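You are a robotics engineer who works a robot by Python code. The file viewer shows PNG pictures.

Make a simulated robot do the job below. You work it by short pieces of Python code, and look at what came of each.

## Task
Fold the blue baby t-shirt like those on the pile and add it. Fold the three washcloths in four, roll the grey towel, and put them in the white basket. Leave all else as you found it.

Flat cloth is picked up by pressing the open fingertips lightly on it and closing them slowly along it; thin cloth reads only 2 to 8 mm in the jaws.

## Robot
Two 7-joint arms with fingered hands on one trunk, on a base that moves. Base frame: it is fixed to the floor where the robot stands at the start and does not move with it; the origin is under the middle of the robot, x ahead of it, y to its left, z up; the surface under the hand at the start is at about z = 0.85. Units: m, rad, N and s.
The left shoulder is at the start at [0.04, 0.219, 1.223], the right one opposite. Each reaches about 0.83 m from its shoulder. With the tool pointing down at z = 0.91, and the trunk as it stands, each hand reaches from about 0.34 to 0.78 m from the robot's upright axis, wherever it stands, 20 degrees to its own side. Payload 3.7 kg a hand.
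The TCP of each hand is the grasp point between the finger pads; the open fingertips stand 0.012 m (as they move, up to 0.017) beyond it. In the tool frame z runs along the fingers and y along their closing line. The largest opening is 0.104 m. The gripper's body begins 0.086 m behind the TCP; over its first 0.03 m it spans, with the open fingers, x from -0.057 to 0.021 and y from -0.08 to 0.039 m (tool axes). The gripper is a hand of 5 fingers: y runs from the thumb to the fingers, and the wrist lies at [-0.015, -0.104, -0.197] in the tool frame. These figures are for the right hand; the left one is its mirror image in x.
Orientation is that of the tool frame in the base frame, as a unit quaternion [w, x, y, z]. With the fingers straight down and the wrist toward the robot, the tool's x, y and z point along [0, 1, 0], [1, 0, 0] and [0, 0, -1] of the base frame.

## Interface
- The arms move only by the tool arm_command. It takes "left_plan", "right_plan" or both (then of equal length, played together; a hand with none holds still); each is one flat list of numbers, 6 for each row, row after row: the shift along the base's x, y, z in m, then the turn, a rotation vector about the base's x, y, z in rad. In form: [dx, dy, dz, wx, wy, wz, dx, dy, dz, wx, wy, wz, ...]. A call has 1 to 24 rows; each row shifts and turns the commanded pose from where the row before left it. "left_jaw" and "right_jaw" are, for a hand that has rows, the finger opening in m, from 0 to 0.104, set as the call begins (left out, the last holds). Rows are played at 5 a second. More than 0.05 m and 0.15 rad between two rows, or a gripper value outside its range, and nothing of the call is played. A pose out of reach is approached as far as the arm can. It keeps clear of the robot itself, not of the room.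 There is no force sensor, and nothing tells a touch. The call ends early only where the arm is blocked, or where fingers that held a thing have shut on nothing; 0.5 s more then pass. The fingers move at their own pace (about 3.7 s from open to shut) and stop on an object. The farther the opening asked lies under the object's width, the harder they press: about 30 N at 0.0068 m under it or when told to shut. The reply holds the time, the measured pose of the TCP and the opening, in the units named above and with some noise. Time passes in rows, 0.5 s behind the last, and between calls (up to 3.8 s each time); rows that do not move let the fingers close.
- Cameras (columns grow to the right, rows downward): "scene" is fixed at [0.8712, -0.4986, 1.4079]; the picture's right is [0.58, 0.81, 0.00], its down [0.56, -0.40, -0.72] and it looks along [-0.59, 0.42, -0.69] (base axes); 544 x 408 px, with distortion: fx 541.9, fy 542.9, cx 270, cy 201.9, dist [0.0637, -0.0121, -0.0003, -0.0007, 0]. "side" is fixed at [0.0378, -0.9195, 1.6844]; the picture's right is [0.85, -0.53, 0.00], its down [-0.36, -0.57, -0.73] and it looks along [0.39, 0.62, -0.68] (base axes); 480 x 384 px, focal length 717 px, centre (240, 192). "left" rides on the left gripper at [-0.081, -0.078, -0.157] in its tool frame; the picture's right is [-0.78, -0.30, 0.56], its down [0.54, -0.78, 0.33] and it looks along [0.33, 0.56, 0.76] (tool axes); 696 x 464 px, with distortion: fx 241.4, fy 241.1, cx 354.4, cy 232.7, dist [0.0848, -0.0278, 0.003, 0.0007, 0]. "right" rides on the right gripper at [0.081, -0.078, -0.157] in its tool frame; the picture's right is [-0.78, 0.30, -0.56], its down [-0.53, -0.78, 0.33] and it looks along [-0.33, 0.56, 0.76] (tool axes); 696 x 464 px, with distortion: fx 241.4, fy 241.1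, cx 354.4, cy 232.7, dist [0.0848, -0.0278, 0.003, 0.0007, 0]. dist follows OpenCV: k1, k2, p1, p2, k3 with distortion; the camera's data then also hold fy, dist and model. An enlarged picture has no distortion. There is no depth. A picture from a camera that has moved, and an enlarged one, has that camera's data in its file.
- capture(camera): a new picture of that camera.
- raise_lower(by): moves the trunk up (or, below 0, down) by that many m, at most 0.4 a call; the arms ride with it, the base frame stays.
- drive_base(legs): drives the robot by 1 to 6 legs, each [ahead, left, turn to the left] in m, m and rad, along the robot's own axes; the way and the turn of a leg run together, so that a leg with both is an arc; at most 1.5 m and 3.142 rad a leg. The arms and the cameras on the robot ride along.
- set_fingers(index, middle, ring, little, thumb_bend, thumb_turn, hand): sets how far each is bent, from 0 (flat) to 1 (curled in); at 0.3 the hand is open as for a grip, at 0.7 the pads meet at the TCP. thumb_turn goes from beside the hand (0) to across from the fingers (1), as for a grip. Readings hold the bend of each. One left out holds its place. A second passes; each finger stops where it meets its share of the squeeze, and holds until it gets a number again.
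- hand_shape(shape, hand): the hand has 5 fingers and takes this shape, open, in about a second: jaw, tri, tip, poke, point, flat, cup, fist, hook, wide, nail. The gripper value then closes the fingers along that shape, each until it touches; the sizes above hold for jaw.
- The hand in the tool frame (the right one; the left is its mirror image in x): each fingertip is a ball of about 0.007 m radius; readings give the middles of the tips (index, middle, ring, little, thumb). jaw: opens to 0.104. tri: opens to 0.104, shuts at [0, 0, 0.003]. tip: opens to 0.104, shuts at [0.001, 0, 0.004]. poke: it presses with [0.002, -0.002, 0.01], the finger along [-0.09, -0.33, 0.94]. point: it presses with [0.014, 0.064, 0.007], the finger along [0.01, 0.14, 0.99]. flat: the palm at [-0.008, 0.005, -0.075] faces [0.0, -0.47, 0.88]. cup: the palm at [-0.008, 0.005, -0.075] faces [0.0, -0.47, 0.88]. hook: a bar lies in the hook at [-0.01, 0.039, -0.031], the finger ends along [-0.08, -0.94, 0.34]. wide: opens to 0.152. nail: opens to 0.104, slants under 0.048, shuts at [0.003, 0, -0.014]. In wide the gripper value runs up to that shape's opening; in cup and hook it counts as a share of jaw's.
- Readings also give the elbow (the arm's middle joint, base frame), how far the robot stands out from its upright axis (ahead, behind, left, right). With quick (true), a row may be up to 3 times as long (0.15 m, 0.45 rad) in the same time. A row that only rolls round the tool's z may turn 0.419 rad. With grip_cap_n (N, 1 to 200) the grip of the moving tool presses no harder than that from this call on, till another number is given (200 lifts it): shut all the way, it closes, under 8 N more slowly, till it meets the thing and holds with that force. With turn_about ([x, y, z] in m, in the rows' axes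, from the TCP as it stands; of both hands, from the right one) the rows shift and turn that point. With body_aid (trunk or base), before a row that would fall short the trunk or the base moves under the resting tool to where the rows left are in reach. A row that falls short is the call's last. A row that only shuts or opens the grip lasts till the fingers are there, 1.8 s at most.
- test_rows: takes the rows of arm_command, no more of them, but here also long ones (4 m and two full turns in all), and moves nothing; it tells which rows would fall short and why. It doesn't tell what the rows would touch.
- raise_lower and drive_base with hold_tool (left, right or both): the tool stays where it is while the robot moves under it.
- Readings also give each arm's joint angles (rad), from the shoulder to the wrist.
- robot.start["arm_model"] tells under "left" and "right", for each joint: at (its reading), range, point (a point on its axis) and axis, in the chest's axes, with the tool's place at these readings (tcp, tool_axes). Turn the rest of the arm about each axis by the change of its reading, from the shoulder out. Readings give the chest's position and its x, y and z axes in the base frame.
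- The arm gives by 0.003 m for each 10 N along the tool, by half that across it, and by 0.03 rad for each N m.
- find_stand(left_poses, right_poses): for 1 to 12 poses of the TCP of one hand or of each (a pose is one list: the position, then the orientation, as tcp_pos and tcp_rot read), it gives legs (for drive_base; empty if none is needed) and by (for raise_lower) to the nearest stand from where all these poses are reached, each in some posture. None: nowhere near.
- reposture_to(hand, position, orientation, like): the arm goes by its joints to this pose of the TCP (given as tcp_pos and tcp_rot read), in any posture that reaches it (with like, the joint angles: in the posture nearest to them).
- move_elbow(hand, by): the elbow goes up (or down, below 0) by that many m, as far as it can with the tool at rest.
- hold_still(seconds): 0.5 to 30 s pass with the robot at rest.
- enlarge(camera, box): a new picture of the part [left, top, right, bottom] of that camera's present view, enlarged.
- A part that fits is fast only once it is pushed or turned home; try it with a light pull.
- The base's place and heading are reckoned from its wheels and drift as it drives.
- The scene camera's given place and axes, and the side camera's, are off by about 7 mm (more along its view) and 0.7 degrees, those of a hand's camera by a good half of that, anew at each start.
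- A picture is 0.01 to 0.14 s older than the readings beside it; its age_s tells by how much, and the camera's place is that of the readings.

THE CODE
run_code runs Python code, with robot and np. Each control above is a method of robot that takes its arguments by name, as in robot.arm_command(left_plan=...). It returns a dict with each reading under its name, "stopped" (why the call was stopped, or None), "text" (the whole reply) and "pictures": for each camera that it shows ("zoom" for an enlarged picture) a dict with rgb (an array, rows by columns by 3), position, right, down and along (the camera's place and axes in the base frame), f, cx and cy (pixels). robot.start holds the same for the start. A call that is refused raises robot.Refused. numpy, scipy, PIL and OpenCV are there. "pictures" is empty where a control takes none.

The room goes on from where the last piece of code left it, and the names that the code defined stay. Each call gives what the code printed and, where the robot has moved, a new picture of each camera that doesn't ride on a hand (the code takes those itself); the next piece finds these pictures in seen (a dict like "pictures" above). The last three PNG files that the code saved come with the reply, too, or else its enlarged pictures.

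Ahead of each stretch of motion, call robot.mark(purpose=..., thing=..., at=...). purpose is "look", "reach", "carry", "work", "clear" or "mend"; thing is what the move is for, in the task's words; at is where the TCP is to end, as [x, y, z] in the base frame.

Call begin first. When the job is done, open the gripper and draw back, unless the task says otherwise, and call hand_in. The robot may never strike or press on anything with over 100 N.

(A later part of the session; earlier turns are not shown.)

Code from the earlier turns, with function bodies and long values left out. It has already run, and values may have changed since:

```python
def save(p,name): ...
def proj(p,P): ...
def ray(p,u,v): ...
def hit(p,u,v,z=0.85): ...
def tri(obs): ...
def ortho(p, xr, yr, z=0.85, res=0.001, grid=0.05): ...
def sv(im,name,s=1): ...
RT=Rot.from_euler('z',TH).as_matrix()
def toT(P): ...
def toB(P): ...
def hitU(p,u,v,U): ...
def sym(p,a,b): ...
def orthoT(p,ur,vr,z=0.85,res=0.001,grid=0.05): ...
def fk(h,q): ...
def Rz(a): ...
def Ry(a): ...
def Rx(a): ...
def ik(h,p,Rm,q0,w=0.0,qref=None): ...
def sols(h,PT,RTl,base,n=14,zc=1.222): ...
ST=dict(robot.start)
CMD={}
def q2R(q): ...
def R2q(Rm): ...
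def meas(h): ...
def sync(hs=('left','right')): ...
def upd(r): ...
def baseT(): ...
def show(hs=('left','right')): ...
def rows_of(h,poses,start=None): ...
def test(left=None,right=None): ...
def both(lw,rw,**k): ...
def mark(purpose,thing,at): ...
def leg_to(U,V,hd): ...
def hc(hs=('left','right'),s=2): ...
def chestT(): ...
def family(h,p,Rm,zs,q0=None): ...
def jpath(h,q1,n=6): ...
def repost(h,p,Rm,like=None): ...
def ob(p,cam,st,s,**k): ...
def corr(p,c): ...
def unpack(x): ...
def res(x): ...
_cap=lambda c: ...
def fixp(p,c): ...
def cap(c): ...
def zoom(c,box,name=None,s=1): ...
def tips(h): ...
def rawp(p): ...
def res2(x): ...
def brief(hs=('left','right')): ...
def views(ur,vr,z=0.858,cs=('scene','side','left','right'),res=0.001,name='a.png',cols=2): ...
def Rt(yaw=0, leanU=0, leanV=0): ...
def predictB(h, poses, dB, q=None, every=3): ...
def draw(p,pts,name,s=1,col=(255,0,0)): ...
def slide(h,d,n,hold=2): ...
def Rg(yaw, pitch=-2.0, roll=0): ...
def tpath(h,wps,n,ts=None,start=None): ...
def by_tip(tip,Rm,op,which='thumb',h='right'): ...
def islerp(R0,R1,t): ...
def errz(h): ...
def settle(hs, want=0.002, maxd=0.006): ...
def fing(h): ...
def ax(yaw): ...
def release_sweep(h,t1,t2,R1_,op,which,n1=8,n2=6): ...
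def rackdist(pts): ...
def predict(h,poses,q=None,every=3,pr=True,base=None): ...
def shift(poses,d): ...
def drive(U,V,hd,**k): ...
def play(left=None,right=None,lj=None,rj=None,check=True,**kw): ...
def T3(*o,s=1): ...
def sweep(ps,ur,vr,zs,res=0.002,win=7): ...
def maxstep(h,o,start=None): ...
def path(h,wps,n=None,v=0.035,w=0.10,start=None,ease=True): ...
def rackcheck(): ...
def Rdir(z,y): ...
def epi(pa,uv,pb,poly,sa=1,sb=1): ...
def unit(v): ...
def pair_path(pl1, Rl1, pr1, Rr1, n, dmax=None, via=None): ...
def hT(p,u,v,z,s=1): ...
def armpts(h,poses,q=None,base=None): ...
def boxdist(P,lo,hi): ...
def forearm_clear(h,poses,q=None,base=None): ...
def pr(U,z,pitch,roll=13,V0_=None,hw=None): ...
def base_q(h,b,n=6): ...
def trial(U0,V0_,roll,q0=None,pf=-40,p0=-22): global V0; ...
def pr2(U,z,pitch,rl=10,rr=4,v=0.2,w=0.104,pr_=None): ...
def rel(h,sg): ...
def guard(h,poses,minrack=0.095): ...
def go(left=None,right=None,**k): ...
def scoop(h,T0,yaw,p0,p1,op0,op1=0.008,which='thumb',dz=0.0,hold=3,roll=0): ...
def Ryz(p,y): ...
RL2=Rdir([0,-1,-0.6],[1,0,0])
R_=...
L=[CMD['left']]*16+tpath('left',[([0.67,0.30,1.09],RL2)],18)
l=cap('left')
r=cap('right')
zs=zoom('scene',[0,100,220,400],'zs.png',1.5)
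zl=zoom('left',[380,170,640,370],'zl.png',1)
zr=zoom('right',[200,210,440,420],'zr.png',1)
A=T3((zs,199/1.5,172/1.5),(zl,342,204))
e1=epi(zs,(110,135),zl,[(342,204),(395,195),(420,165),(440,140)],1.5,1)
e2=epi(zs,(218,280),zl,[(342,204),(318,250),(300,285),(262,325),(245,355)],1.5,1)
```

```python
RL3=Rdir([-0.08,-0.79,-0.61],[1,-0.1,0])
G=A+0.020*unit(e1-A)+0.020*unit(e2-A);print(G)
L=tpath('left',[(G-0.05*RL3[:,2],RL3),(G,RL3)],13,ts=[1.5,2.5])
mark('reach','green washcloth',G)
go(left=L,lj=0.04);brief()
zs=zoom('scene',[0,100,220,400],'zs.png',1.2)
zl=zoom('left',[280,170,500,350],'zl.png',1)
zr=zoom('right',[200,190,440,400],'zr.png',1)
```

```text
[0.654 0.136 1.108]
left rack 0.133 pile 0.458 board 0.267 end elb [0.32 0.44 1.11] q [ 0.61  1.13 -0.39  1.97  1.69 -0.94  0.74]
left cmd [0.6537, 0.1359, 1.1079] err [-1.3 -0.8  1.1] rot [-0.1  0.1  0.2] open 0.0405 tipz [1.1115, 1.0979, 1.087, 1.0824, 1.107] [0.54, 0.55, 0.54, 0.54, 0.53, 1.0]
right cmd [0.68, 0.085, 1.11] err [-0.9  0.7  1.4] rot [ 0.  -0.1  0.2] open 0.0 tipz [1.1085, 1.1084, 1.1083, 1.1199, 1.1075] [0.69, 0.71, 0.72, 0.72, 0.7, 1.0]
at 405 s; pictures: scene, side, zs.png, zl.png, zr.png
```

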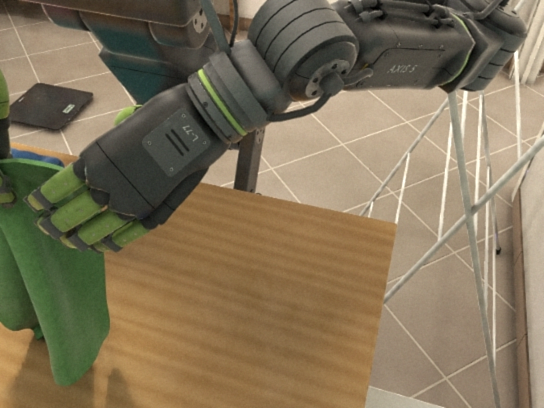

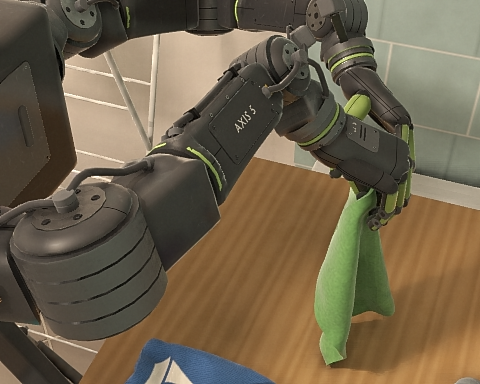

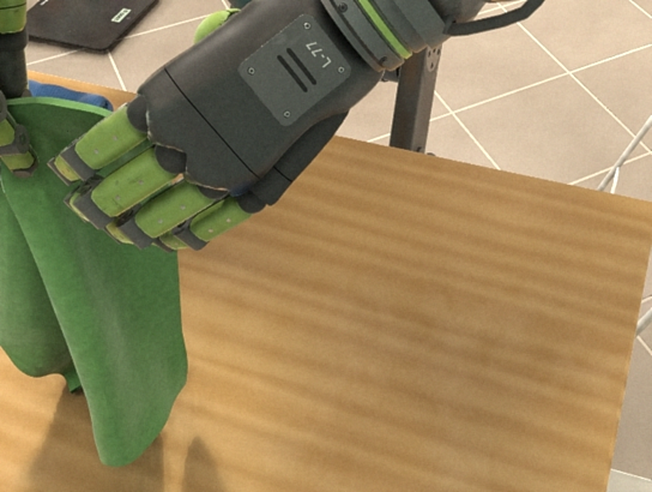

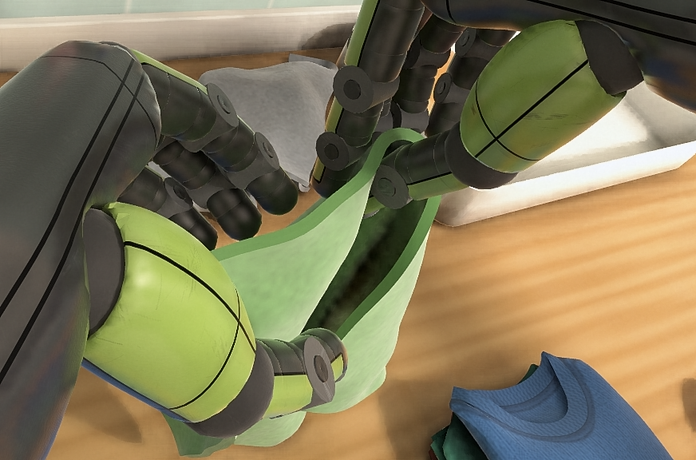

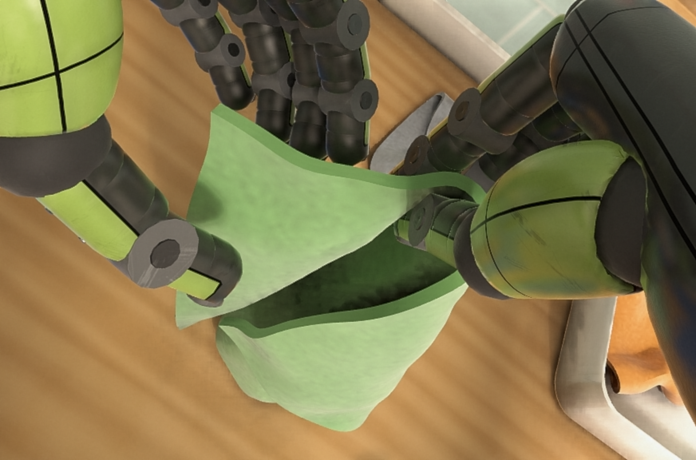

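```python
mark('work','green washcloth',[0.66,0.30,1.11])
play(left=slide('left',[0.004,0,0],4,4),lj=0)
play(right=slide('right',[0,0,0],1,1),rj=0,grip_cap_n=1.5)
brief()
L=tpath('left',[([0.668,0.185,1.112],Rdir([-0.05,-0.72,-0.69],[1,-0.05,0]))],10)
go(left=L);brief()
zl=zoom('left',[280,150,540,350],'zl.png',1)
zr=zoom('right',[200,190,440,400],'zr.png',1)
```

```text
left cmd [0.6577, 0.1359, 1.1079] err [-1.8  0.1  0.8] rot [-0.1  0.1  0.2] open 0.0 tipz [1.1116, 1.097, 1.0866, 1.0829, 1.1079] [0.7, 0.71, 0.72, 0.72, 0.7, 1.0]
right cmd [0.68, 0.085, 1.11] err [-1.   0.6  1.3] rot [ 0.  -0.1  0.2] open 0.0 tipz [1.1078, 1.107, 1.1082, 1.1198, 1.1065] [0.68, 0.7, 0.72, 0.72, 0.7, 1.0]
left rack 0.155 pile 0.461 board 0.269 end elb [0.32 0.45 1.13] q [ 0.68  1.19 -0.4   1.88  1.71 -1.03  0.66]
left cmd [0.668, 0.185, 1.112] err [-2.1 -4.6  0.7] rot [-0.6 -0.1 -0. ] open 0.0 tipz [1.1157, 1.1014, 1.0923, 1.0906, 1.1112] [0.69, 0.71, 0.72, 0.72, 0.71, 1.0]
right cmd [0.68, 0.085, 1.11] err [-3.2  5.2  0.9] rot [ 0.3 -0.1  0.4] open 0.0 tipz [1.1066, 1.1061, 1.1076, 1.1192, 1.1056] [0.66, 0.71, 0.72, 0.72, 0.7, 1.0]
at 413 s; pictures: scene, side, zl.png, zr.png
```

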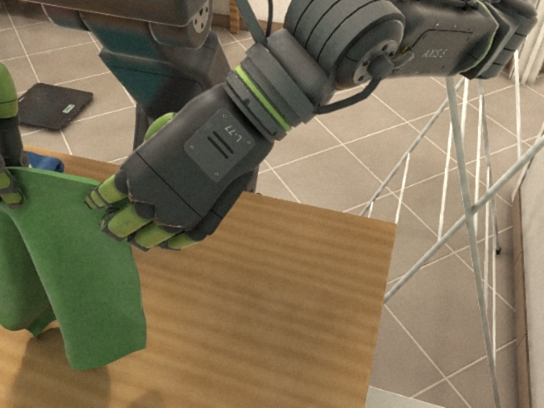

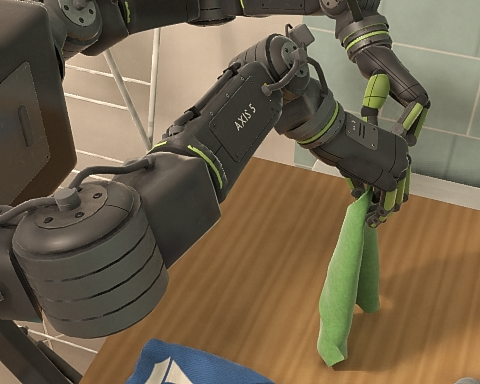

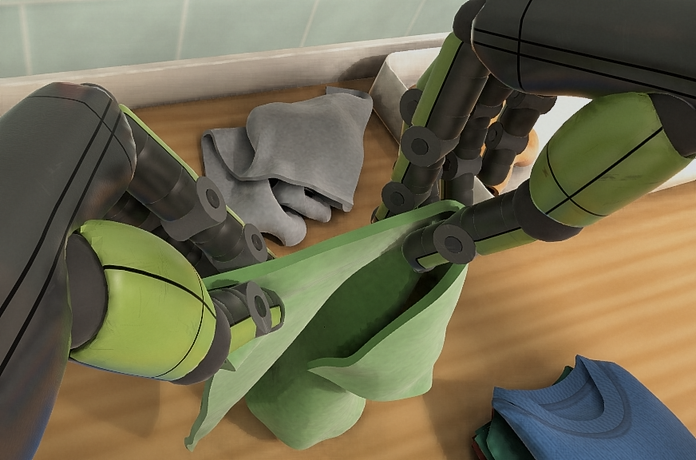

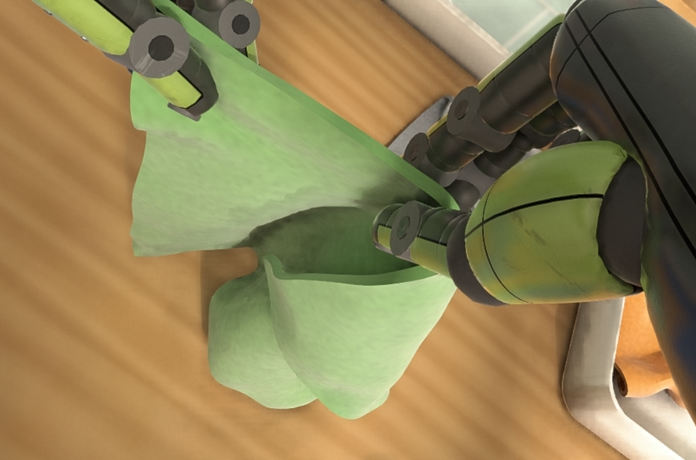

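```python
RLh=Rdir([0.08,-0.6,-0.8],[1,0,0])
L=tpath('left',[([0.665,0.155,1.112],CMD['left'][1])],4)
mark('mend','green washcloth',[0.67,0.24,1.19])
play(left=L);brief()
L=[CMD['left']]*4+tpath('left',[([0.668,0.18,1.125],CMD['left'][1]),([0.675,0.24,1.19],RLh)],16)
R_=[CMD['right']]*4+tpath('right',[([0.68,0.07,1.15],Rg(8,-5,10)),([0.675,0.02,1.13],Rg(4,-3,35))],16)
go(left=L,right=R_,rj=0.04,grip_cap_n=200);brief()
upd(robot.hold_still(seconds=2))
l=cap('left');r=cap('right');sv(np.vstack([l['rgb'],r['rgb']]),'lr.png')
```

```text
left cmd [0.665, 0.155, 1.112] err [-1.6 -0.6  1.3] rot [ 0.1 -0.1 -0. ] open 0.0 tipz [1.1151, 1.1021, 1.0931, 1.0916, 1.1118] [0.69, 0.71, 0.72, 0.72, 0.71, 1.0]
right cmd [0.68, 0.085, 1.11] err [-0.9  0.6  1.2] rot [ 0.  -0.1  0.2] open 0.0 tipz [1.1069, 1.1073, 1.1081, 1.1197, 1.1064] [0.67, 0.71, 0.72, 0.72, 0.7, 1.0]
left rack 0.156 pile 0.475 board 0.278 end elb [0.33 0.45 1.17] q [ 0.93  1.23 -0.38  1.84  1.62 -1.25  0.73]
right rack 0.513 pile 0.345 board 0.409 end elb [ 0.52 -0.4   1.26] q [ 1.7   0.46 -1.54  1.91  1.01 -1.01  1.79]
left cmd [0.675, 0.24, 1.19] err [-1.5 -1.3  0.2] rot [ 0.2  0.1 -0.1] open 0.0 tipz [1.1909, 1.18, 1.1733, 1.175, 1.1877] [0.69, 0.71, 0.72, 0.72, 0.71, 1.0]
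right cmd [0.675, 0.02, 1.13] err [-1.7  0.7  1.5] rot [ 0.1  0.3 -0.2] open 0.0402 tipz [1.1334, 1.1226, 1.117, 1.119, 1.1282] [0.55, 0.55, 0.55, 0.55, 0.54, 1.0]
at 424 s; pictures: scene, side, lr.png
```

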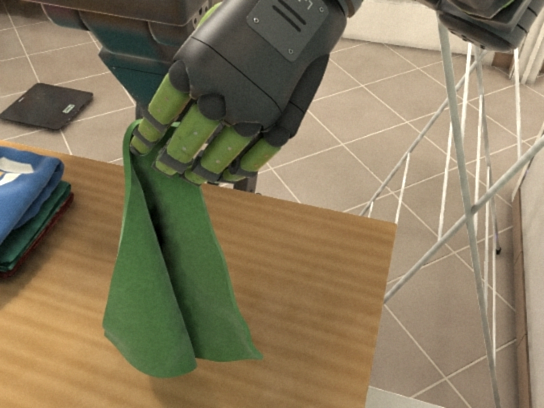

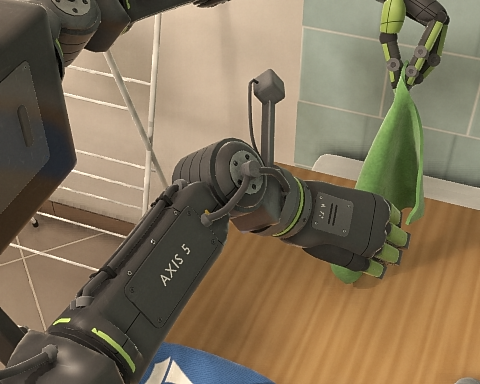

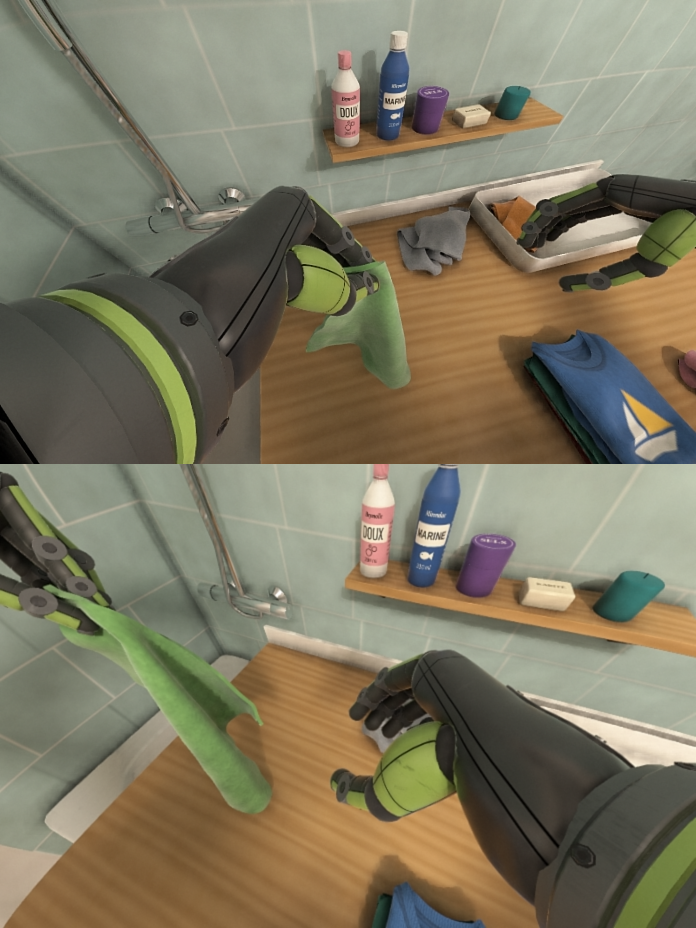

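```python
zs=zoom('scene',[60,170,300,400],'zs.png',1.5)
zd=zoom('side',[320,100,480,290],'zd.png',1.5)
zr=zoom('right',[90,150,340,360],'zr.png',1.3)
```

```text
at 424 s; pictures: zs.png, zd.png, zr.png
```

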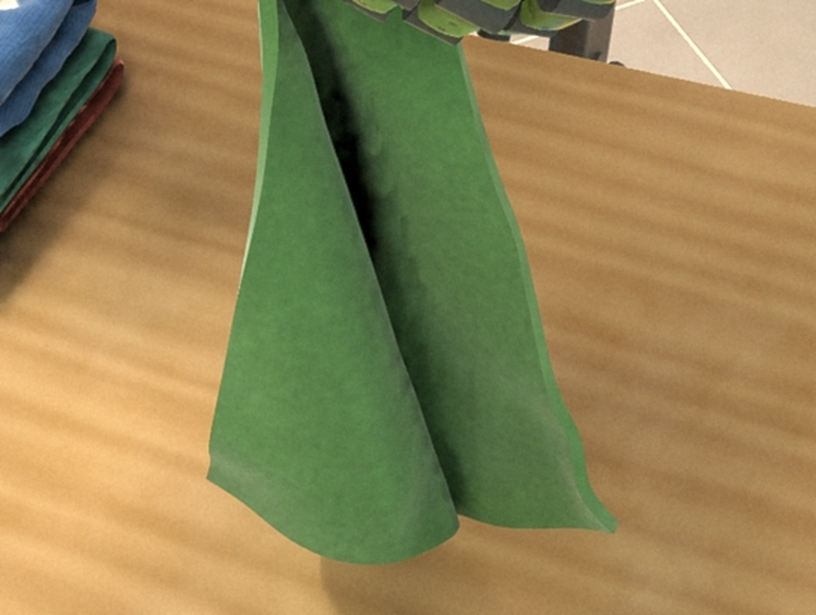

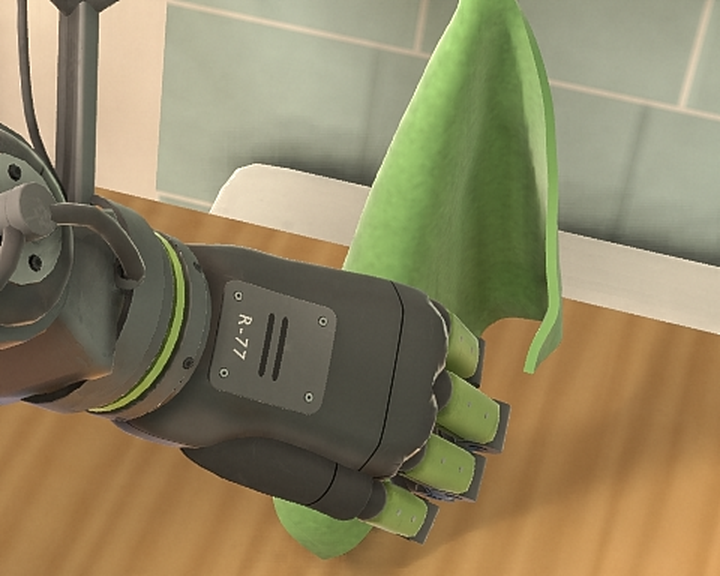

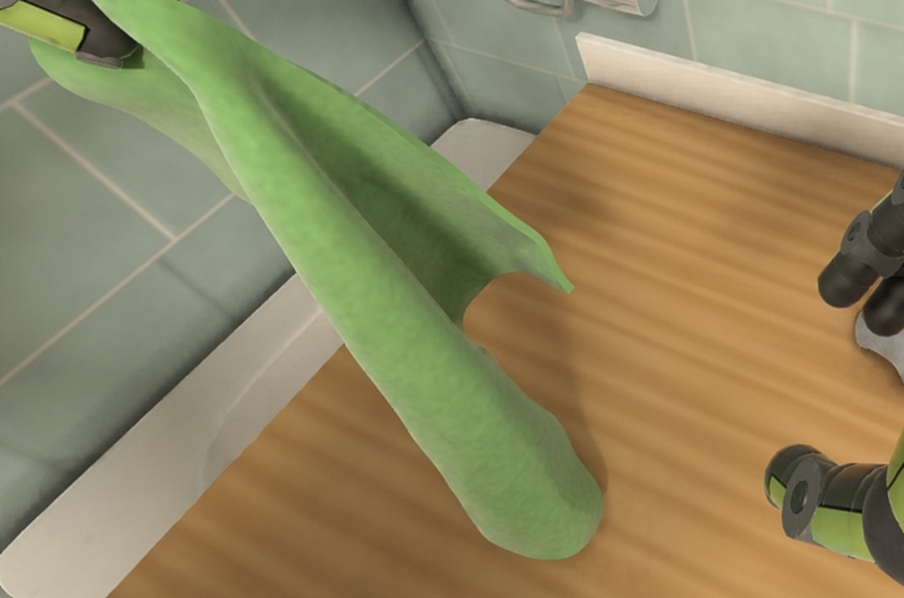

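```python
Bc=T3((zs,208/1.5,478/1.5),(zd,529/1.5,372/1.5),(zr,571/1.3,292/1.3))
e1=epi(zs,(232,330),zd,[(529,372),(552,320),(553,220),(548,110),(525,10)],1.5,1.5)
e2=epi(zs,(300,545),zr,[(571,292),(540,277),(505,272),(470,300),(463,330)],1.5,1.3)
e3=epi(zs,(260,510),zr,[(571,292),(540,277),(505,272),(470,300),(463,330)],1.5,1.3)
print(np.linalg.norm(Bc-meas('left')[0]))
```

```text
[0.728 0.185 1.004] [0.0009, 0.0019, 0.0016]
[0.723 0.207 1.083] 0.0001
[0.734 0.217 0.992] 0.0
[0.73  0.203 0.999] 0.0
0.20176215172680836
at 424 s; pictures: none, as the robot has not moved
```

```python
RRS=Rdir([0.1,0.93,-0.35],[1,-0.1,0])
G=Bc+0.021*unit(e1-Bc)+0.021*unit(e3-Bc)+[0.004,0.002,0];print(G)
R_=tpath('right',[(G-0.06*RRS[:,2],RRS),(G,RRS)],15,ts=[2,3])
mark('reach','green washcloth',G)
go(right=R_,rj=0.04);brief()
zs=zoom('scene',[40,200,240,400],'zs.png',1.3)
zr=zoom('right',[200,150,460,370],'zr.png',1.3)
```

```text
[0.733 0.213 1.019]
right rack 0.590 pile 0.143 board 0.218 end elb [ 0.51 -0.24  1.07] q [ 1.05 -0.07 -1.37  1.26  0.06 -0.58  2.36]
left cmd [0.675, 0.24, 1.19] err [-1.6 -1.1  0.3] rot [ 0.2  0.1 -0.1] open 0.0 tipz [1.191, 1.1801, 1.1734, 1.1751, 1.1878] [0.69, 0.71, 0.72, 0.72, 0.71, 1.0]
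right cmd [0.7334, 0.2132, 1.0185] err [-1.8  0.9  0.3] rot [-0.2 -0.  -0.1] open 0.0402 tipz [1.0232, 1.0069, 0.9928, 0.9837, 1.0181] [0.55, 0.55, 0.55, 0.55, 0.54, 1.0]
at 428 s; pictures: scene, side, zs.png, zr.png
```

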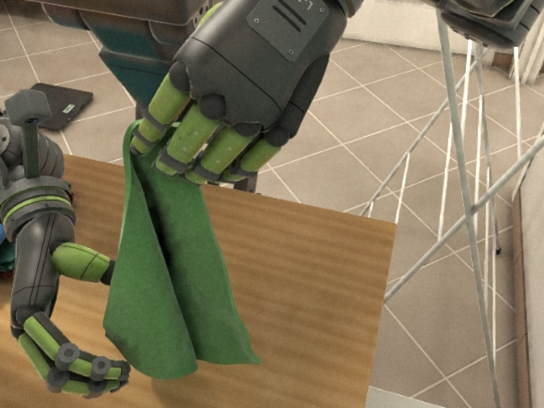

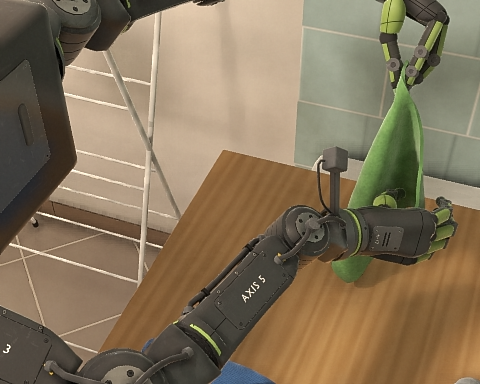

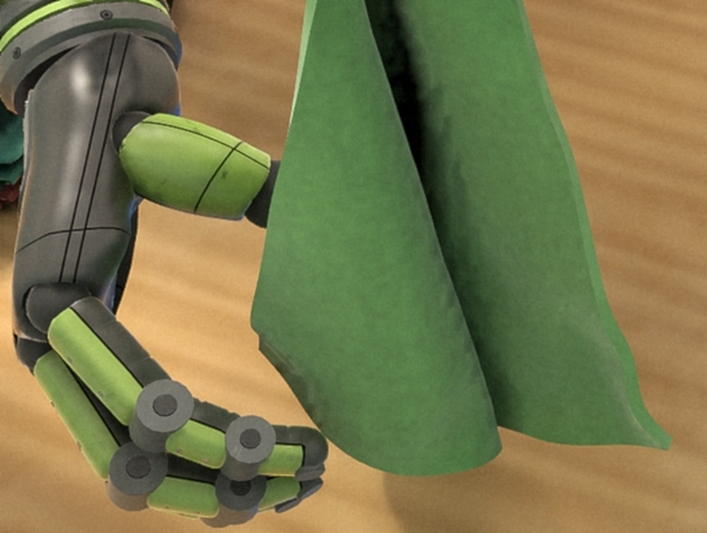

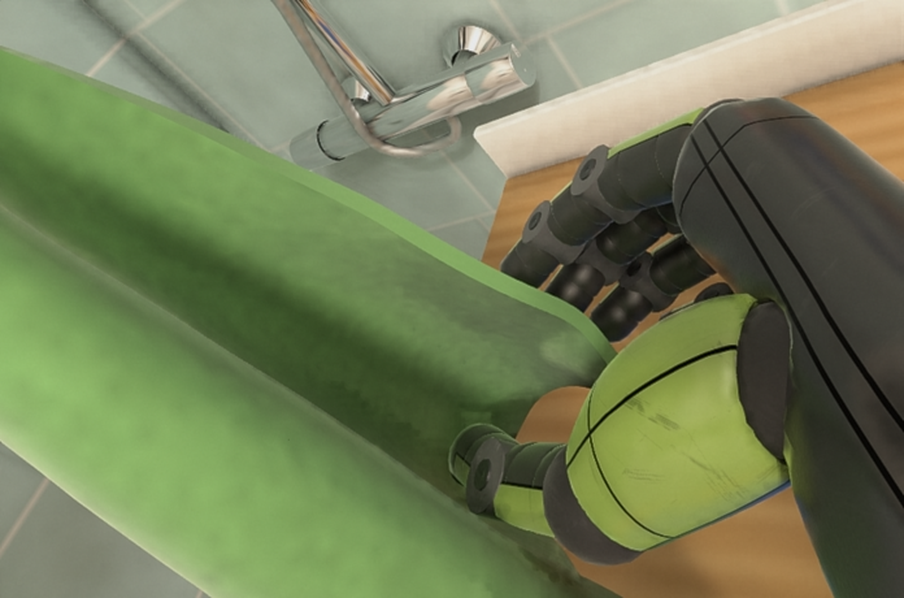

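```python
mark('work','green washcloth',[0.66,0.03,1.2])
play(right=slide('right',[-0.002,0,0],4,4),rj=0);brief()
zr=zoom('right',[200,150,460,370],'zr.png',1.0)
print(np.linalg.norm(CMD['left'][0]-CMD['right'][0]))
B=pair_path([0.66,0.13,1.20],Rg(0,-20,-12),[0.665,-0.07,1.20],Rg(0,-20,10),22,dmax=0.01)
guard('left',B['left']);guard('right',B['right']);print(test(**B))
```

```text
left cmd [0.675, 0.24, 1.19] err [-1.6 -1.1  0.2] rot [ 0.2  0.1 -0.1] open 0.0 tipz [1.1909, 1.18, 1.1733, 1.175, 1.1877] [0.69, 0.71, 0.72, 0.72, 0.71, 1.0]
right cmd [0.7314, 0.2132, 1.0185] err [-1.5  0.7  1.4] rot [-0.2 -0.  -0.1] open 0.0 tipz [1.025, 1.0069, 0.9937, 0.9844, 1.0168] [0.7, 0.71, 0.72, 0.72, 0.69, 1.0]
0.18247692088025336
left rack 0.156 pile 0.470 board 0.319 end elb [0.42 0.41 1.17] q [ 1.23  0.95 -0.66  2.27  0.98 -1.56  1.06]
right rack 0.546 pile 0.153 board 0.225 end elb [ 0.5  -0.41  1.34] q [ 1.97  0.5  -1.55  2.11  0.97 -1.47  1.7 ]
every row is in reach
at 434 s; pictures: scene, side, zr.png
```

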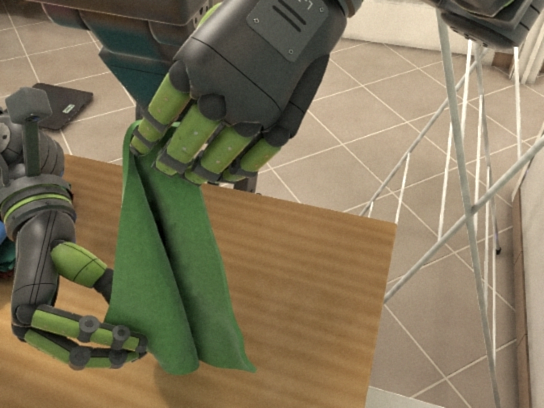

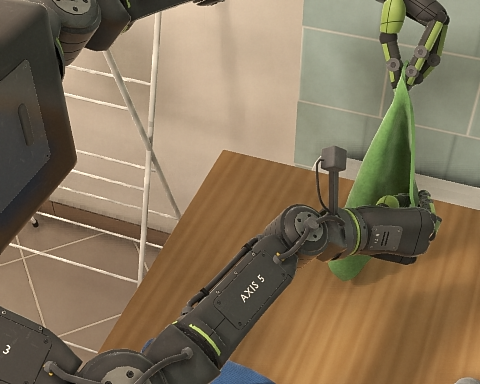

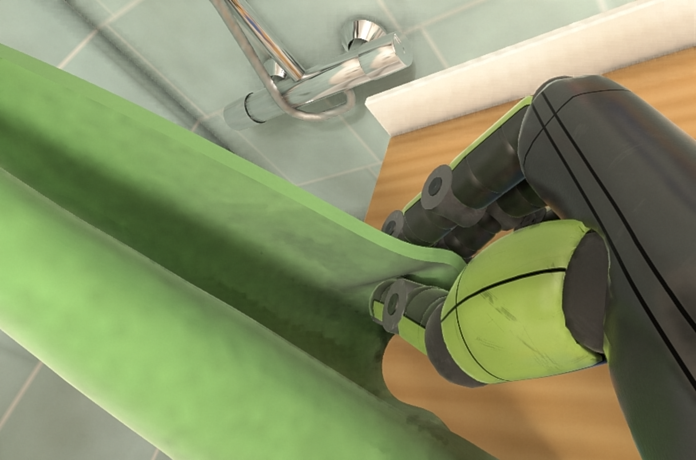

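```python
def synth(h,p,Rm):
    c=cap(h);p0,R0=meas(h);d=dict(c)
    Rb0=RT@R0;Rb=RT@Rm;D=Rb@Rb0.T
    d['position']=toB(p)+D@(np.array(c['position'])-toB(p0))
    for k in('right','down','along'): d[k]=D@np.array(c[k])
    return d
c1=synth('left',np.array([0.6,0.268,1.12]),Rg(-90,-25))
for nm,uv,z in [('wall/floor',(445,140),0),('wall/floor',(505,106),0),('cab',(533,115),0),('cab',(615,66),0),('scale',(605,105),0),('mat',(542,185),0),('mat',(605,208),0),('wheel',(650,235),0.1)]:
    print(nm,hT(c1,*uv,z).round(2))
c2=synth('right',np.array([0.678,-0.5,1.032]),Rg(15,8))
for nm,uv,z in [('toilet foot',(380,425),0),('toilet foot',(385,462),0),('seat',(440,445),0.42),('seat',(465,424),0.42),('wall/floor',(470,405),0),('ledge',(276,462),0.853),('ledge',(305,462),0.8),('ledge',(372,347),0.8)]:
    print(nm,hT(c2,*uv,z).round(2))
c3=synth('right',np.array([0.7185,-0.4006,0.903]),Rg(-90,-6))
for nm,uv,z in [('seat',(330,82),0.42),('seat',(388,125),0.42),('seat',(370,145),0.42),('wall/floor',(380,160),0)]:
    print(nm,hT(c3,*uv,z).round(2))
print(ST['stands out'])
```

```text
wall/floor [ 0.07 -2.43  0.  ]
wall/floor [-0.48 -2.21  0.  ]
cab [-0.45 -1.76  0.  ]
cab [-0.96 -1.67  0.  ]
scale [-0.63 -1.34  0.  ]
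mat [-0.03 -0.98  0.  ]
mat [-0.07 -0.62  0.  ]
wheel [-0.01 -0.33  0.1 ]
toilet foot [ 0.7  -1.47  0.  ]
toilet foot [ 0.6  -1.59  0.  ]
seat [ 0.75 -1.38  0.42]
seat [ 0.87 -1.47  0.42]
wall/floor [ 1.12 -2.02  0.  ]
ledge [ 0.53 -0.62  0.85]
ledge [ 0.54 -0.69  0.8 ]
ledge [ 0.71 -0.69  0.8 ]
seat [ 0.9  -1.62  0.42]
seat [ 0.52 -1.72  0.42]
seat [ 0.58 -1.42  0.42]
wall/floor [ 0.3  -2.08  0.  ]
[0.58, 0.3, 0.59, 0.27]
at 434 s; pictures: none, as the robot has not moved
```

```python
B=pair_path([0.66,0.075,1.19],Rg(0,-20,-12),[0.665,-0.125,1.19],Rg(0,-20,10),24,dmax=0.01)
mark('carry','green washcloth',[0.62,-0.63,1.19])
go(**B);brief()
l=cap('left');r=cap('right');sv(np.vstack([l['rgb'],r['rgb']]),'lr.png')
```

```text
left rack 0.156 pile 0.434 board 0.317 end elb [0.46 0.37 1.17] q [ 1.29  0.78 -0.79  2.28  0.85 -1.66  1.18]
right rack 0.588 pile 0.152 board 0.224 end elb [ 0.47 -0.47  1.33] q [ 1.97  0.69 -1.59  2.21  0.96 -1.39  1.64]
left cmd [0.66, 0.075, 1.19] err [-1.9 -2.4  0.2] rot [-0.1 -0.  -0.1] open 0.0 tipz [1.1887, 1.1842, 1.1839, 1.1936, 1.1846] [0.69, 0.71, 0.72, 0.72, 0.71, 1.0]
right cmd [0.665, -0.125, 1.19] err [-1.8  0.1  1.4] rot [ 0.1 -0.2  0.2] open 0.0 tipz [1.1898, 1.1858, 1.1863, 1.1963, 1.1859] [0.7, 0.71, 0.72, 0.72, 0.69, 1.0]
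at 440 s; pictures: scene, side, lr.png
```

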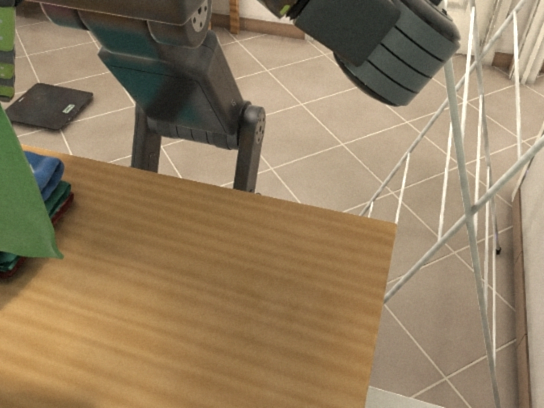

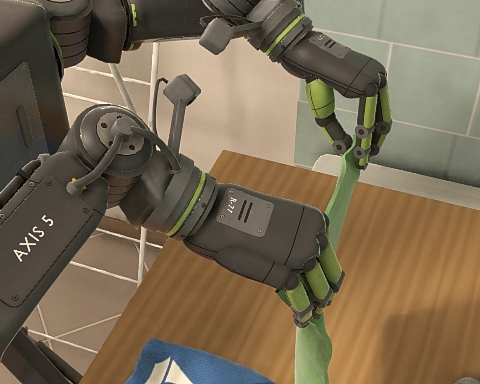

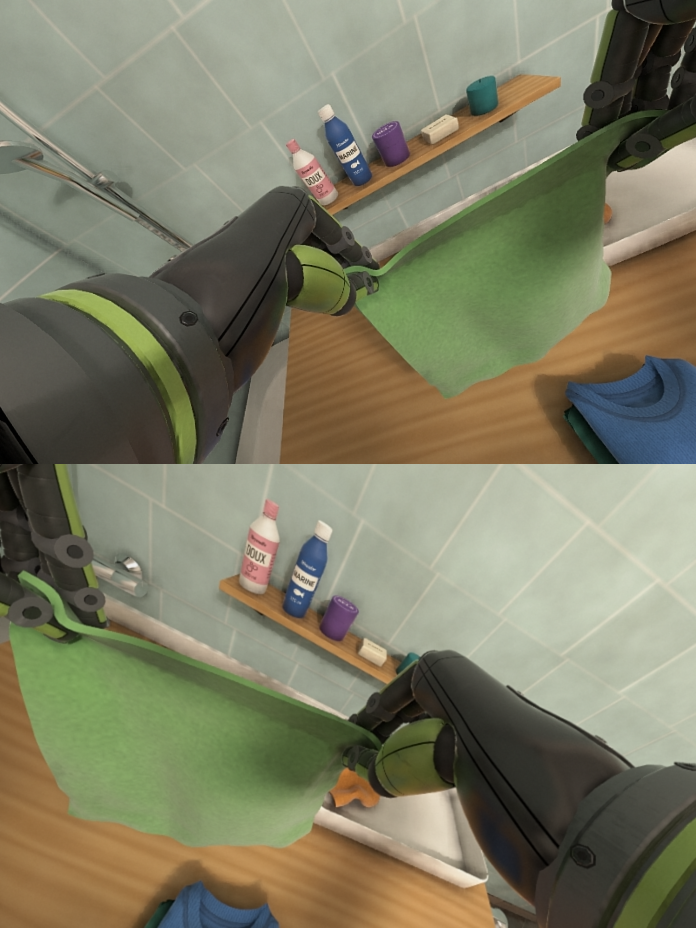

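```python
r=drive(0.16,-0.41,0);print(r['stopped']);show()
V0=-0.533
def pr3(U,z,pitch,v=None,w=0.0995,rl=10,rr=10): 
    v=V0 if v is None else v
    return (np.array([U,v+w,z]),Rg(0,pitch,-rl)),(np.array([U+0.004,v-w,z]),Rg(0,pitch,rr))
a,b=pr3(0.585,1.125,-18)
go(**both([a],[b],n=12));upd(robot.hold_still(seconds=1.0))
l=cap('left');r=cap('right');sv(np.vstack([l['rgb'],r['rgb']]),'lr.png')
```

```text
None
left p [0.6318, -0.2729, 1.1896] err [0. 0. 0.] rot [-12.1 -19.8  -2. ] open 0.0 elbow [0.427 0.022 1.172] q [1.283, 0.794, -0.773, 2.293, 0.864, -1.658, 1.18] bend [0.69, 0.71, 0.72, 0.72, 0.71, 1.0]
right p [0.6367, -0.4703, 1.1909] err [0. 0. 0.] rot [  9.9 -20.    1.9] open 0.0 elbow [ 0.443 -0.814  1.325] q [1.969, 0.672, -1.571, 2.208, 0.965, -1.414, 1.651] bend [0.7, 0.71, 0.72, 0.72, 0.69, 1.0]
t 442.6 base [ 0.159 -0.414 -0.098] chest z 1.2234
left rack 0.448 pile 0.226 board 0.301 end elb [ 0.51 -0.13  1.15] q [ 1.32  0.25 -1.16  2.25  0.53 -1.97  1.52]
right rack 0.862 pile 0.521 board 0.426 end elb [ 0.28 -0.94  1.25] q [ 1.87  1.37 -1.66  2.48  0.93 -1.12  1.32]
at 448 s; pictures: scene, side, lr.png
```

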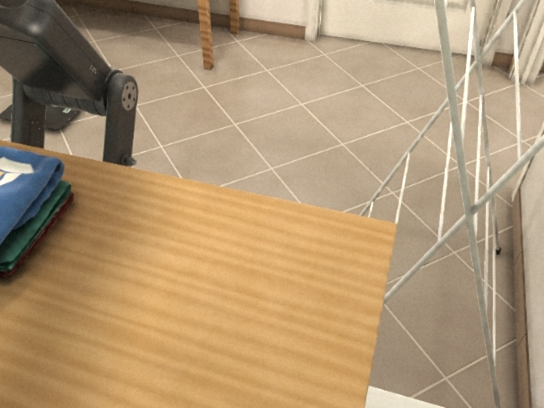

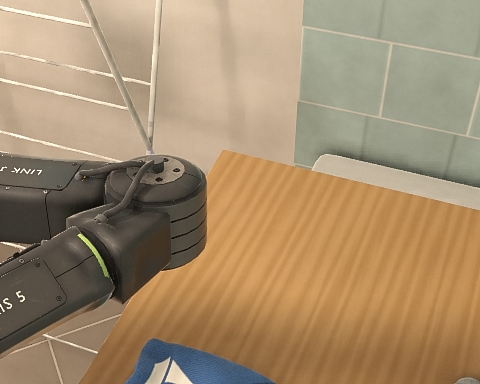

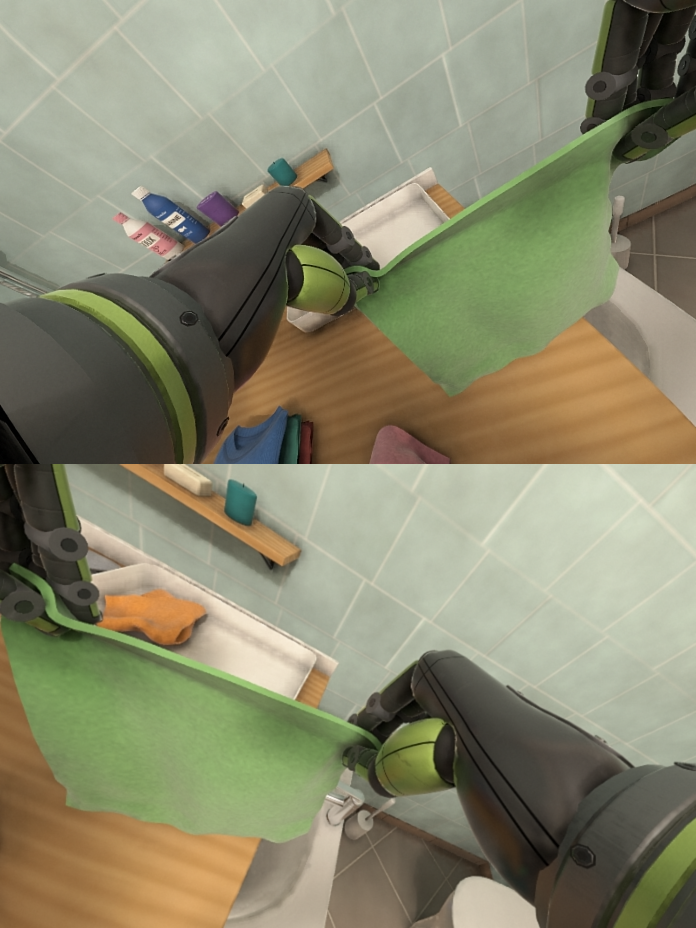

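```python
for z in (0.853,0.75,0.65,0.55):
    print(z,'L board',hT(l,583,321,z).round(3),hT(l,690,425,z).round(3),'R board',hT(r,257,380,z).round(3),hT(r,225,460,z).round(3),'| L tub',hT(l,640,287,z).round(3),hT(l,694,328,z).round(3),'R tub',hT(r,338,385,z).round(3),hT(r,329,460,z).round(3))
cl=T3((l,449,397),(r,68,342))
cr=T3((l,618,282),(r,306,367))
for uv in [(305,245),(268,155),(330,198),(300,235)]: print(hT(r,*uv,0.913).round(3))
```

```text
0.853 L board [ 0.593 -0.624  0.853] [ 0.478 -0.626  0.853] R board [ 0.586 -0.627  0.853] [ 0.506 -0.63   0.853] | L tub [ 0.606 -0.704  0.853] [ 0.548 -0.703  0.853] R tub [ 0.618 -0.749  0.853] [ 0.534 -0.757  0.853]
0.75 L board [ 0.63  -0.658  0.75 ] [ 0.486 -0.661  0.75 ] R board [ 0.617 -0.638  0.75 ] [ 0.517 -0.643  0.75 ] | L tub [ 0.646 -0.757  0.75 ] [ 0.573 -0.756  0.75 ] R tub [ 0.657 -0.791  0.75 ] [ 0.552 -0.801  0.75 ]
0.65 L board [ 0.665 -0.691  0.65 ] [ 0.494 -0.694  0.65 ] R board [ 0.647 -0.649  0.65 ] [ 0.527 -0.655  0.65 ] | L tub [ 0.684 -0.81   0.65 ] [ 0.597 -0.808  0.65 ] R tub [ 0.695 -0.832  0.65 ] [ 0.569 -0.843  0.65 ]
0.55 L board [ 0.7   -0.724  0.55 ] [ 0.501 -0.728  0.55 ] R board [ 0.677 -0.66   0.55 ] [ 0.538 -0.667  0.55 ] | L tub [ 0.723 -0.862  0.55 ] [ 0.622 -0.86   0.55 ] R tub [ 0.734 -0.873  0.55 ] [ 0.587 -0.886  0.55 ]
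[ 0.55  -0.431  0.898] [0.0024, 0.0024]
[ 0.617 -0.686  0.866] [0.0014, 0.0014]
[ 0.801 -0.598  0.913]
[ 1.022 -0.417  0.913]
[ 0.991 -0.602  0.913]
[ 0.82  -0.58   0.913]
at 448 s; pictures: none, as the robot has not moved
```

```python
W=[pr3(0.593,1.10,-16),pr3(0.623,1.083,-17),pr3(0.678,1.045,-19),pr3(0.733,0.995,-22)]
B=dict(left=tpath('left',[w[0] for w in W],17,ts=[0.8,1.8,3,4.4]),right=tpath('right',[w[1] for w in W],17,ts=[0.8,1.8,3,4.4]))
W2=[pr3(0.736,0.962,-26),pr3(0.703,0.945,-30),pr3(0.66,0.917,-34),pr3(0.625,0.882,-36)]
B2=dict(left=tpath('left',[w[0] for w in W2],18,start=B['left'][-1]),right=tpath('right',[w[1] for w in W2],18,start=B['right'][-1]))
for h in('left','right'):
    predict(h,B[h]+B2[h],every=6);forearm_clear(h,B[h]+B2[h])
print(test(left=(B['left']+B2['left'])[1::2]+[B2['left'][-1]],right=(B['right']+B2['right'])[1::2]+[B2['right'][-1]]))
```

```text
0 [ 0.586 -0.434  1.119] elb [ 0.506 -0.106  1.217] q [ 1.54  0.34 -1.36  2.25  0.69 -1.81  1.72] e 0.0000
6 [ 0.62  -0.434  1.085] elb [ 0.502 -0.096  1.197] q [ 1.48  0.38 -1.43  2.15  0.6  -1.67  1.68] e 0.0000
12 [ 0.701 -0.434  1.026] elb [ 0.497 -0.094  1.167] q [ 1.38  0.38 -1.53  1.89  0.4  -1.39  1.62] e 0.0000
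18 [ 0.735 -0.434  0.983] elb [ 0.494 -0.101  1.143] q [ 1.31  0.36 -1.59  1.75  0.25 -1.25  1.65] e 0.0000
24 [ 0.714 -0.434  0.95 ] elb [ 0.483 -0.098  1.113] q [ 1.21  0.37 -1.66  1.8   0.   -1.29  1.76] e 0.0000
30 [ 0.649 -0.434  0.908] elb [ 0.463 -0.098  1.071] q [ 1.06  0.37 -1.79  1.92 -0.3  -1.46  1.88] e 0.0000
34 [ 0.625 -0.434  0.882] elb [ 0.452 -0.102  1.052] q [ 0.99  0.36 -1.85  1.91 -0.41 -1.5   1.93] e 0.0000
left rack 0.513 worst err 0.0000 lowest elbow over board 1.05 end elb [ 0.452 -0.102  1.052] q [ 0.99  0.36 -1.85  1.91 -0.41 -1.5   1.93]
left forearm axis to pile 0.094 to board 0.123
0 [ 0.59  -0.633  1.119] elb [ 0.291 -0.938  1.247] q [ 1.87  1.34 -1.67  2.47  0.92 -1.13  1.34] e 0.0000
6 [ 0.624 -0.633  1.085] elb [ 0.314 -0.931  1.242] q [ 1.77  1.28 -1.73  2.36  0.78 -1.03  1.37] e 0.0000
12 [ 0.705 -0.633  1.026] elb [ 0.362 -0.909  1.222] q [ 1.59  1.11 -1.78  2.07  0.52 -0.84  1.47] e 0.0000
18 [ 0.739 -0.633  0.983] elb [ 0.382 -0.895  1.196] q [ 1.44  1.03 -1.76  1.92  0.3  -0.75  1.59] e 0.0000
24 [ 0.718 -0.633  0.95 ] elb [ 0.366 -0.9    1.166] q [ 1.25  1.06 -1.72  1.98 -0.06 -0.78  1.79] e 0.0000
30 [ 0.653 -0.633  0.908] elb [ 0.332 -0.911  1.138] q [ 1.    1.13 -1.73  2.1  -0.52 -0.92  2.03] e 0.0000
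34 [ 0.629 -0.633  0.882] elb [ 0.324 -0.91   1.124] q [ 0.91  1.12 -1.76  2.09 -0.68 -0.98  2.12] e 0.0000
right rack 0.929 worst err 0.0000 lowest elbow over board 1.12 end elb [ 0.324 -0.91   1.124] q [ 0.91  1.12 -1.76  2.09 -0.68 -0.98  2.12]
right forearm axis to pile 0.484 to board 0.135
every row is in reach
at 449 s; pictures: scene, side
```

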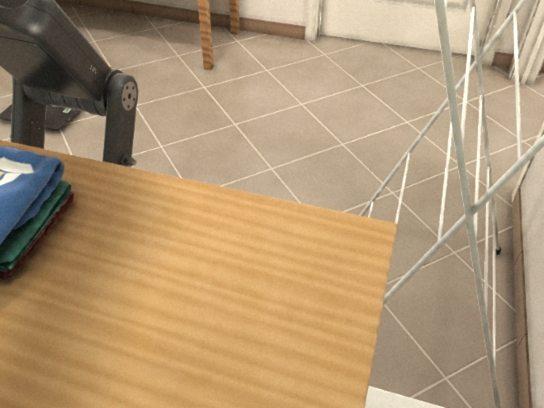

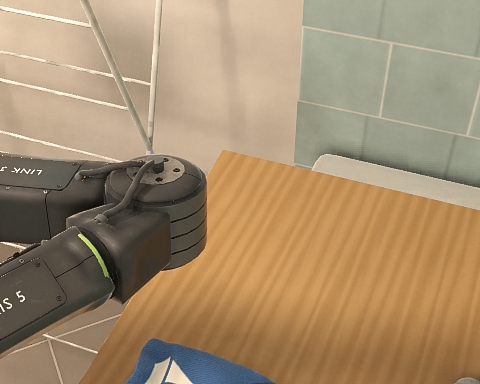

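```python
mark('work','green washcloth',W[-1][1][0])
go(**B);show()
P=views((0.55,0.80),(-0.72,-0.36),cs=('left','right'),res=0.0007)
l=P['left'];r=P['right']; sv(np.vstack([l['rgb'],r['rgb']]),'lr.png')
```

```text
left rack 0.513 pile 0.216 board 0.281 end elb [ 0.5  -0.1   1.15] q [ 1.33  0.36 -1.57  1.76  0.31 -1.26  1.62]
right rack 0.929 pile 0.524 board 0.286 end elb [ 0.38 -0.9   1.21] q [ 1.49  1.04 -1.77  1.94  0.39 -0.76  1.54]
left p [0.7317, -0.4383, 0.9952] err [-1.3 -4.8  0.2] rot [ -9.7 -21.7  -2.1] open 0.0 elbow [ 0.495 -0.102  1.152] q [1.335, 0.36, -1.574, 1.772, 0.307, -1.274, 1.625] bend [0.69, 0.71, 0.72, 0.72, 0.71, 1.0]
right p [0.7364, -0.6364, 0.9945] err [-0.6 -3.9 -0.5] rot [ 10.  -21.8   1.9] open 0.0 elbow [ 0.376 -0.899  1.204] q [1.478, 1.051, -1.752, 1.948, 0.389, -0.761, 1.52] bend [0.7, 0.71, 0.72, 0.72, 0.69, 1.0]
t 452.9 base [ 0.159 -0.415 -0.098] chest z 1.223
at 453 s; pictures: scene, side, a.png, lr.png
```

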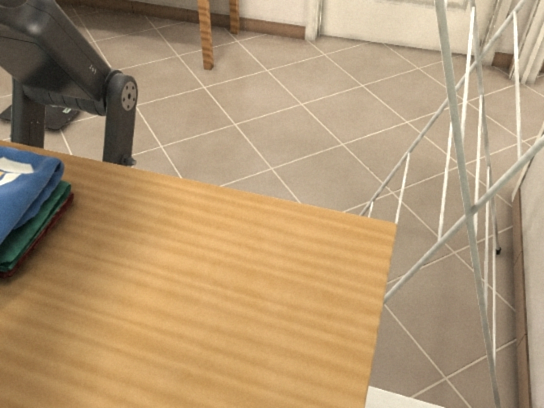

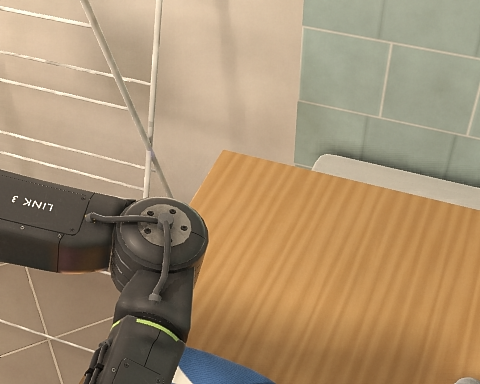

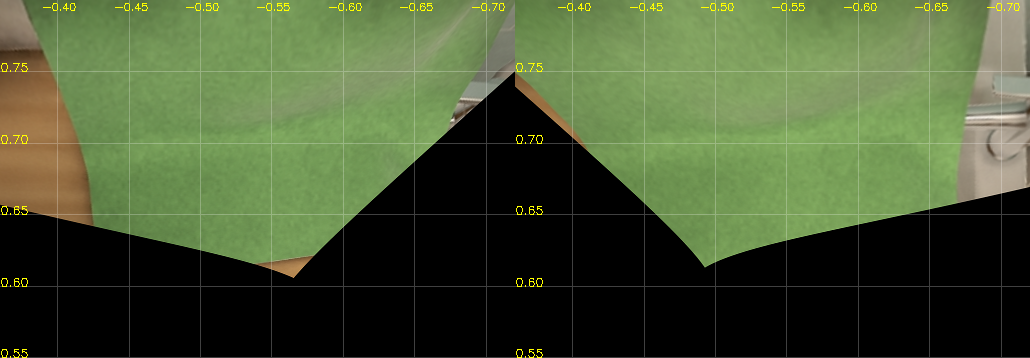

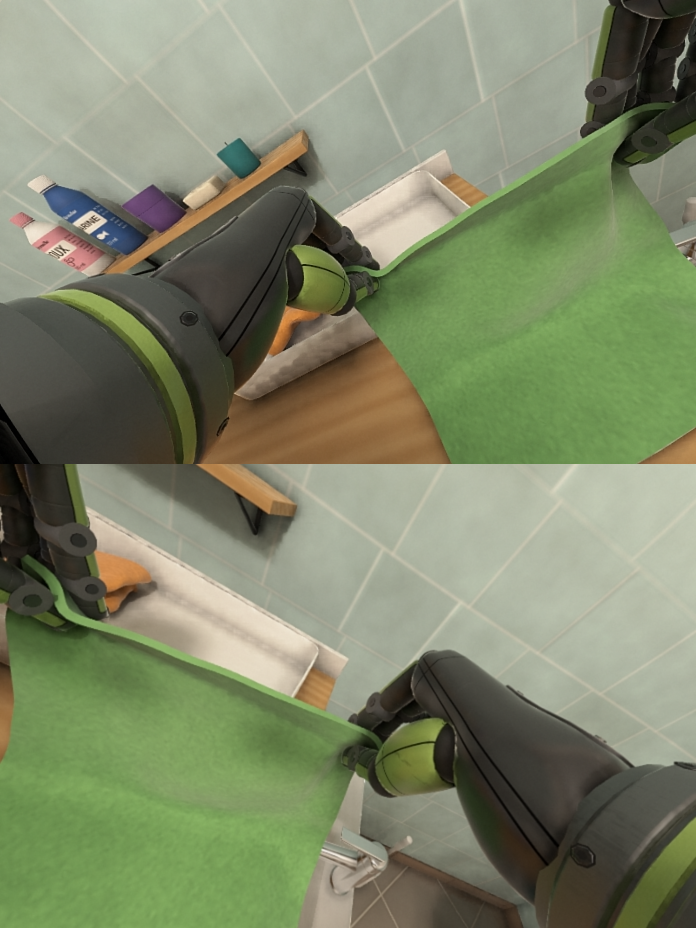

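```python
V0=-0.538
W2=[pr3(0.738,0.958,-26),pr3(0.707,0.942,-30),pr3(0.665,0.912,-34)]
B2=dict(left=tpath('left',[w[0] for w in W2],13),right=tpath('right',[w[1] for w in W2],13))
go(**B2);show()
P=views((0.55,0.80),(-0.72,-0.36),cs=('left','right'),res=0.0007)
l=P['left'];r=P['right']; sv(np.vstack([l['rgb'],r['rgb']]),'lr.png')
```

```text
left rack 0.516 pile 0.124 board 0.160 end elb [ 0.47 -0.1   1.08] q [ 1.08  0.35 -1.77  1.88 -0.26 -1.42  1.87]
right rack 0.929 pile 0.494 board 0.171 end elb [ 0.33 -0.91  1.14] q [ 1.01  1.13 -1.69  2.06 -0.47 -0.87  2.  ]
left p [0.6646, -0.4393, 0.9127] err [-0.4 -0.8  0.7] rot [ -9.7 -34.1  -3.1] open 0.0 elbow [ 0.467 -0.103  1.079] q [1.086, 0.356, -1.775, 1.883, -0.262, -1.422, 1.876] bend [0.69, 0.71, 0.72, 0.72, 0.71, 1.0]
right p [0.6689, -0.6391, 0.9118] err [-0.1 -1.6 -0.2] rot [ 10.  -33.8   2.8] open 0.0 elbow [ 0.333 -0.912  1.141] q [1.016, 1.127, -1.695, 2.066, -0.463, -0.866, 2.004] bend [0.7, 0.71, 0.72, 0.72, 0.69, 1.0]
t 456.9 base [ 0.159 -0.415 -0.098] chest z 1.2237
at 457 s; pictures: scene, side, a.png, lr.png
```

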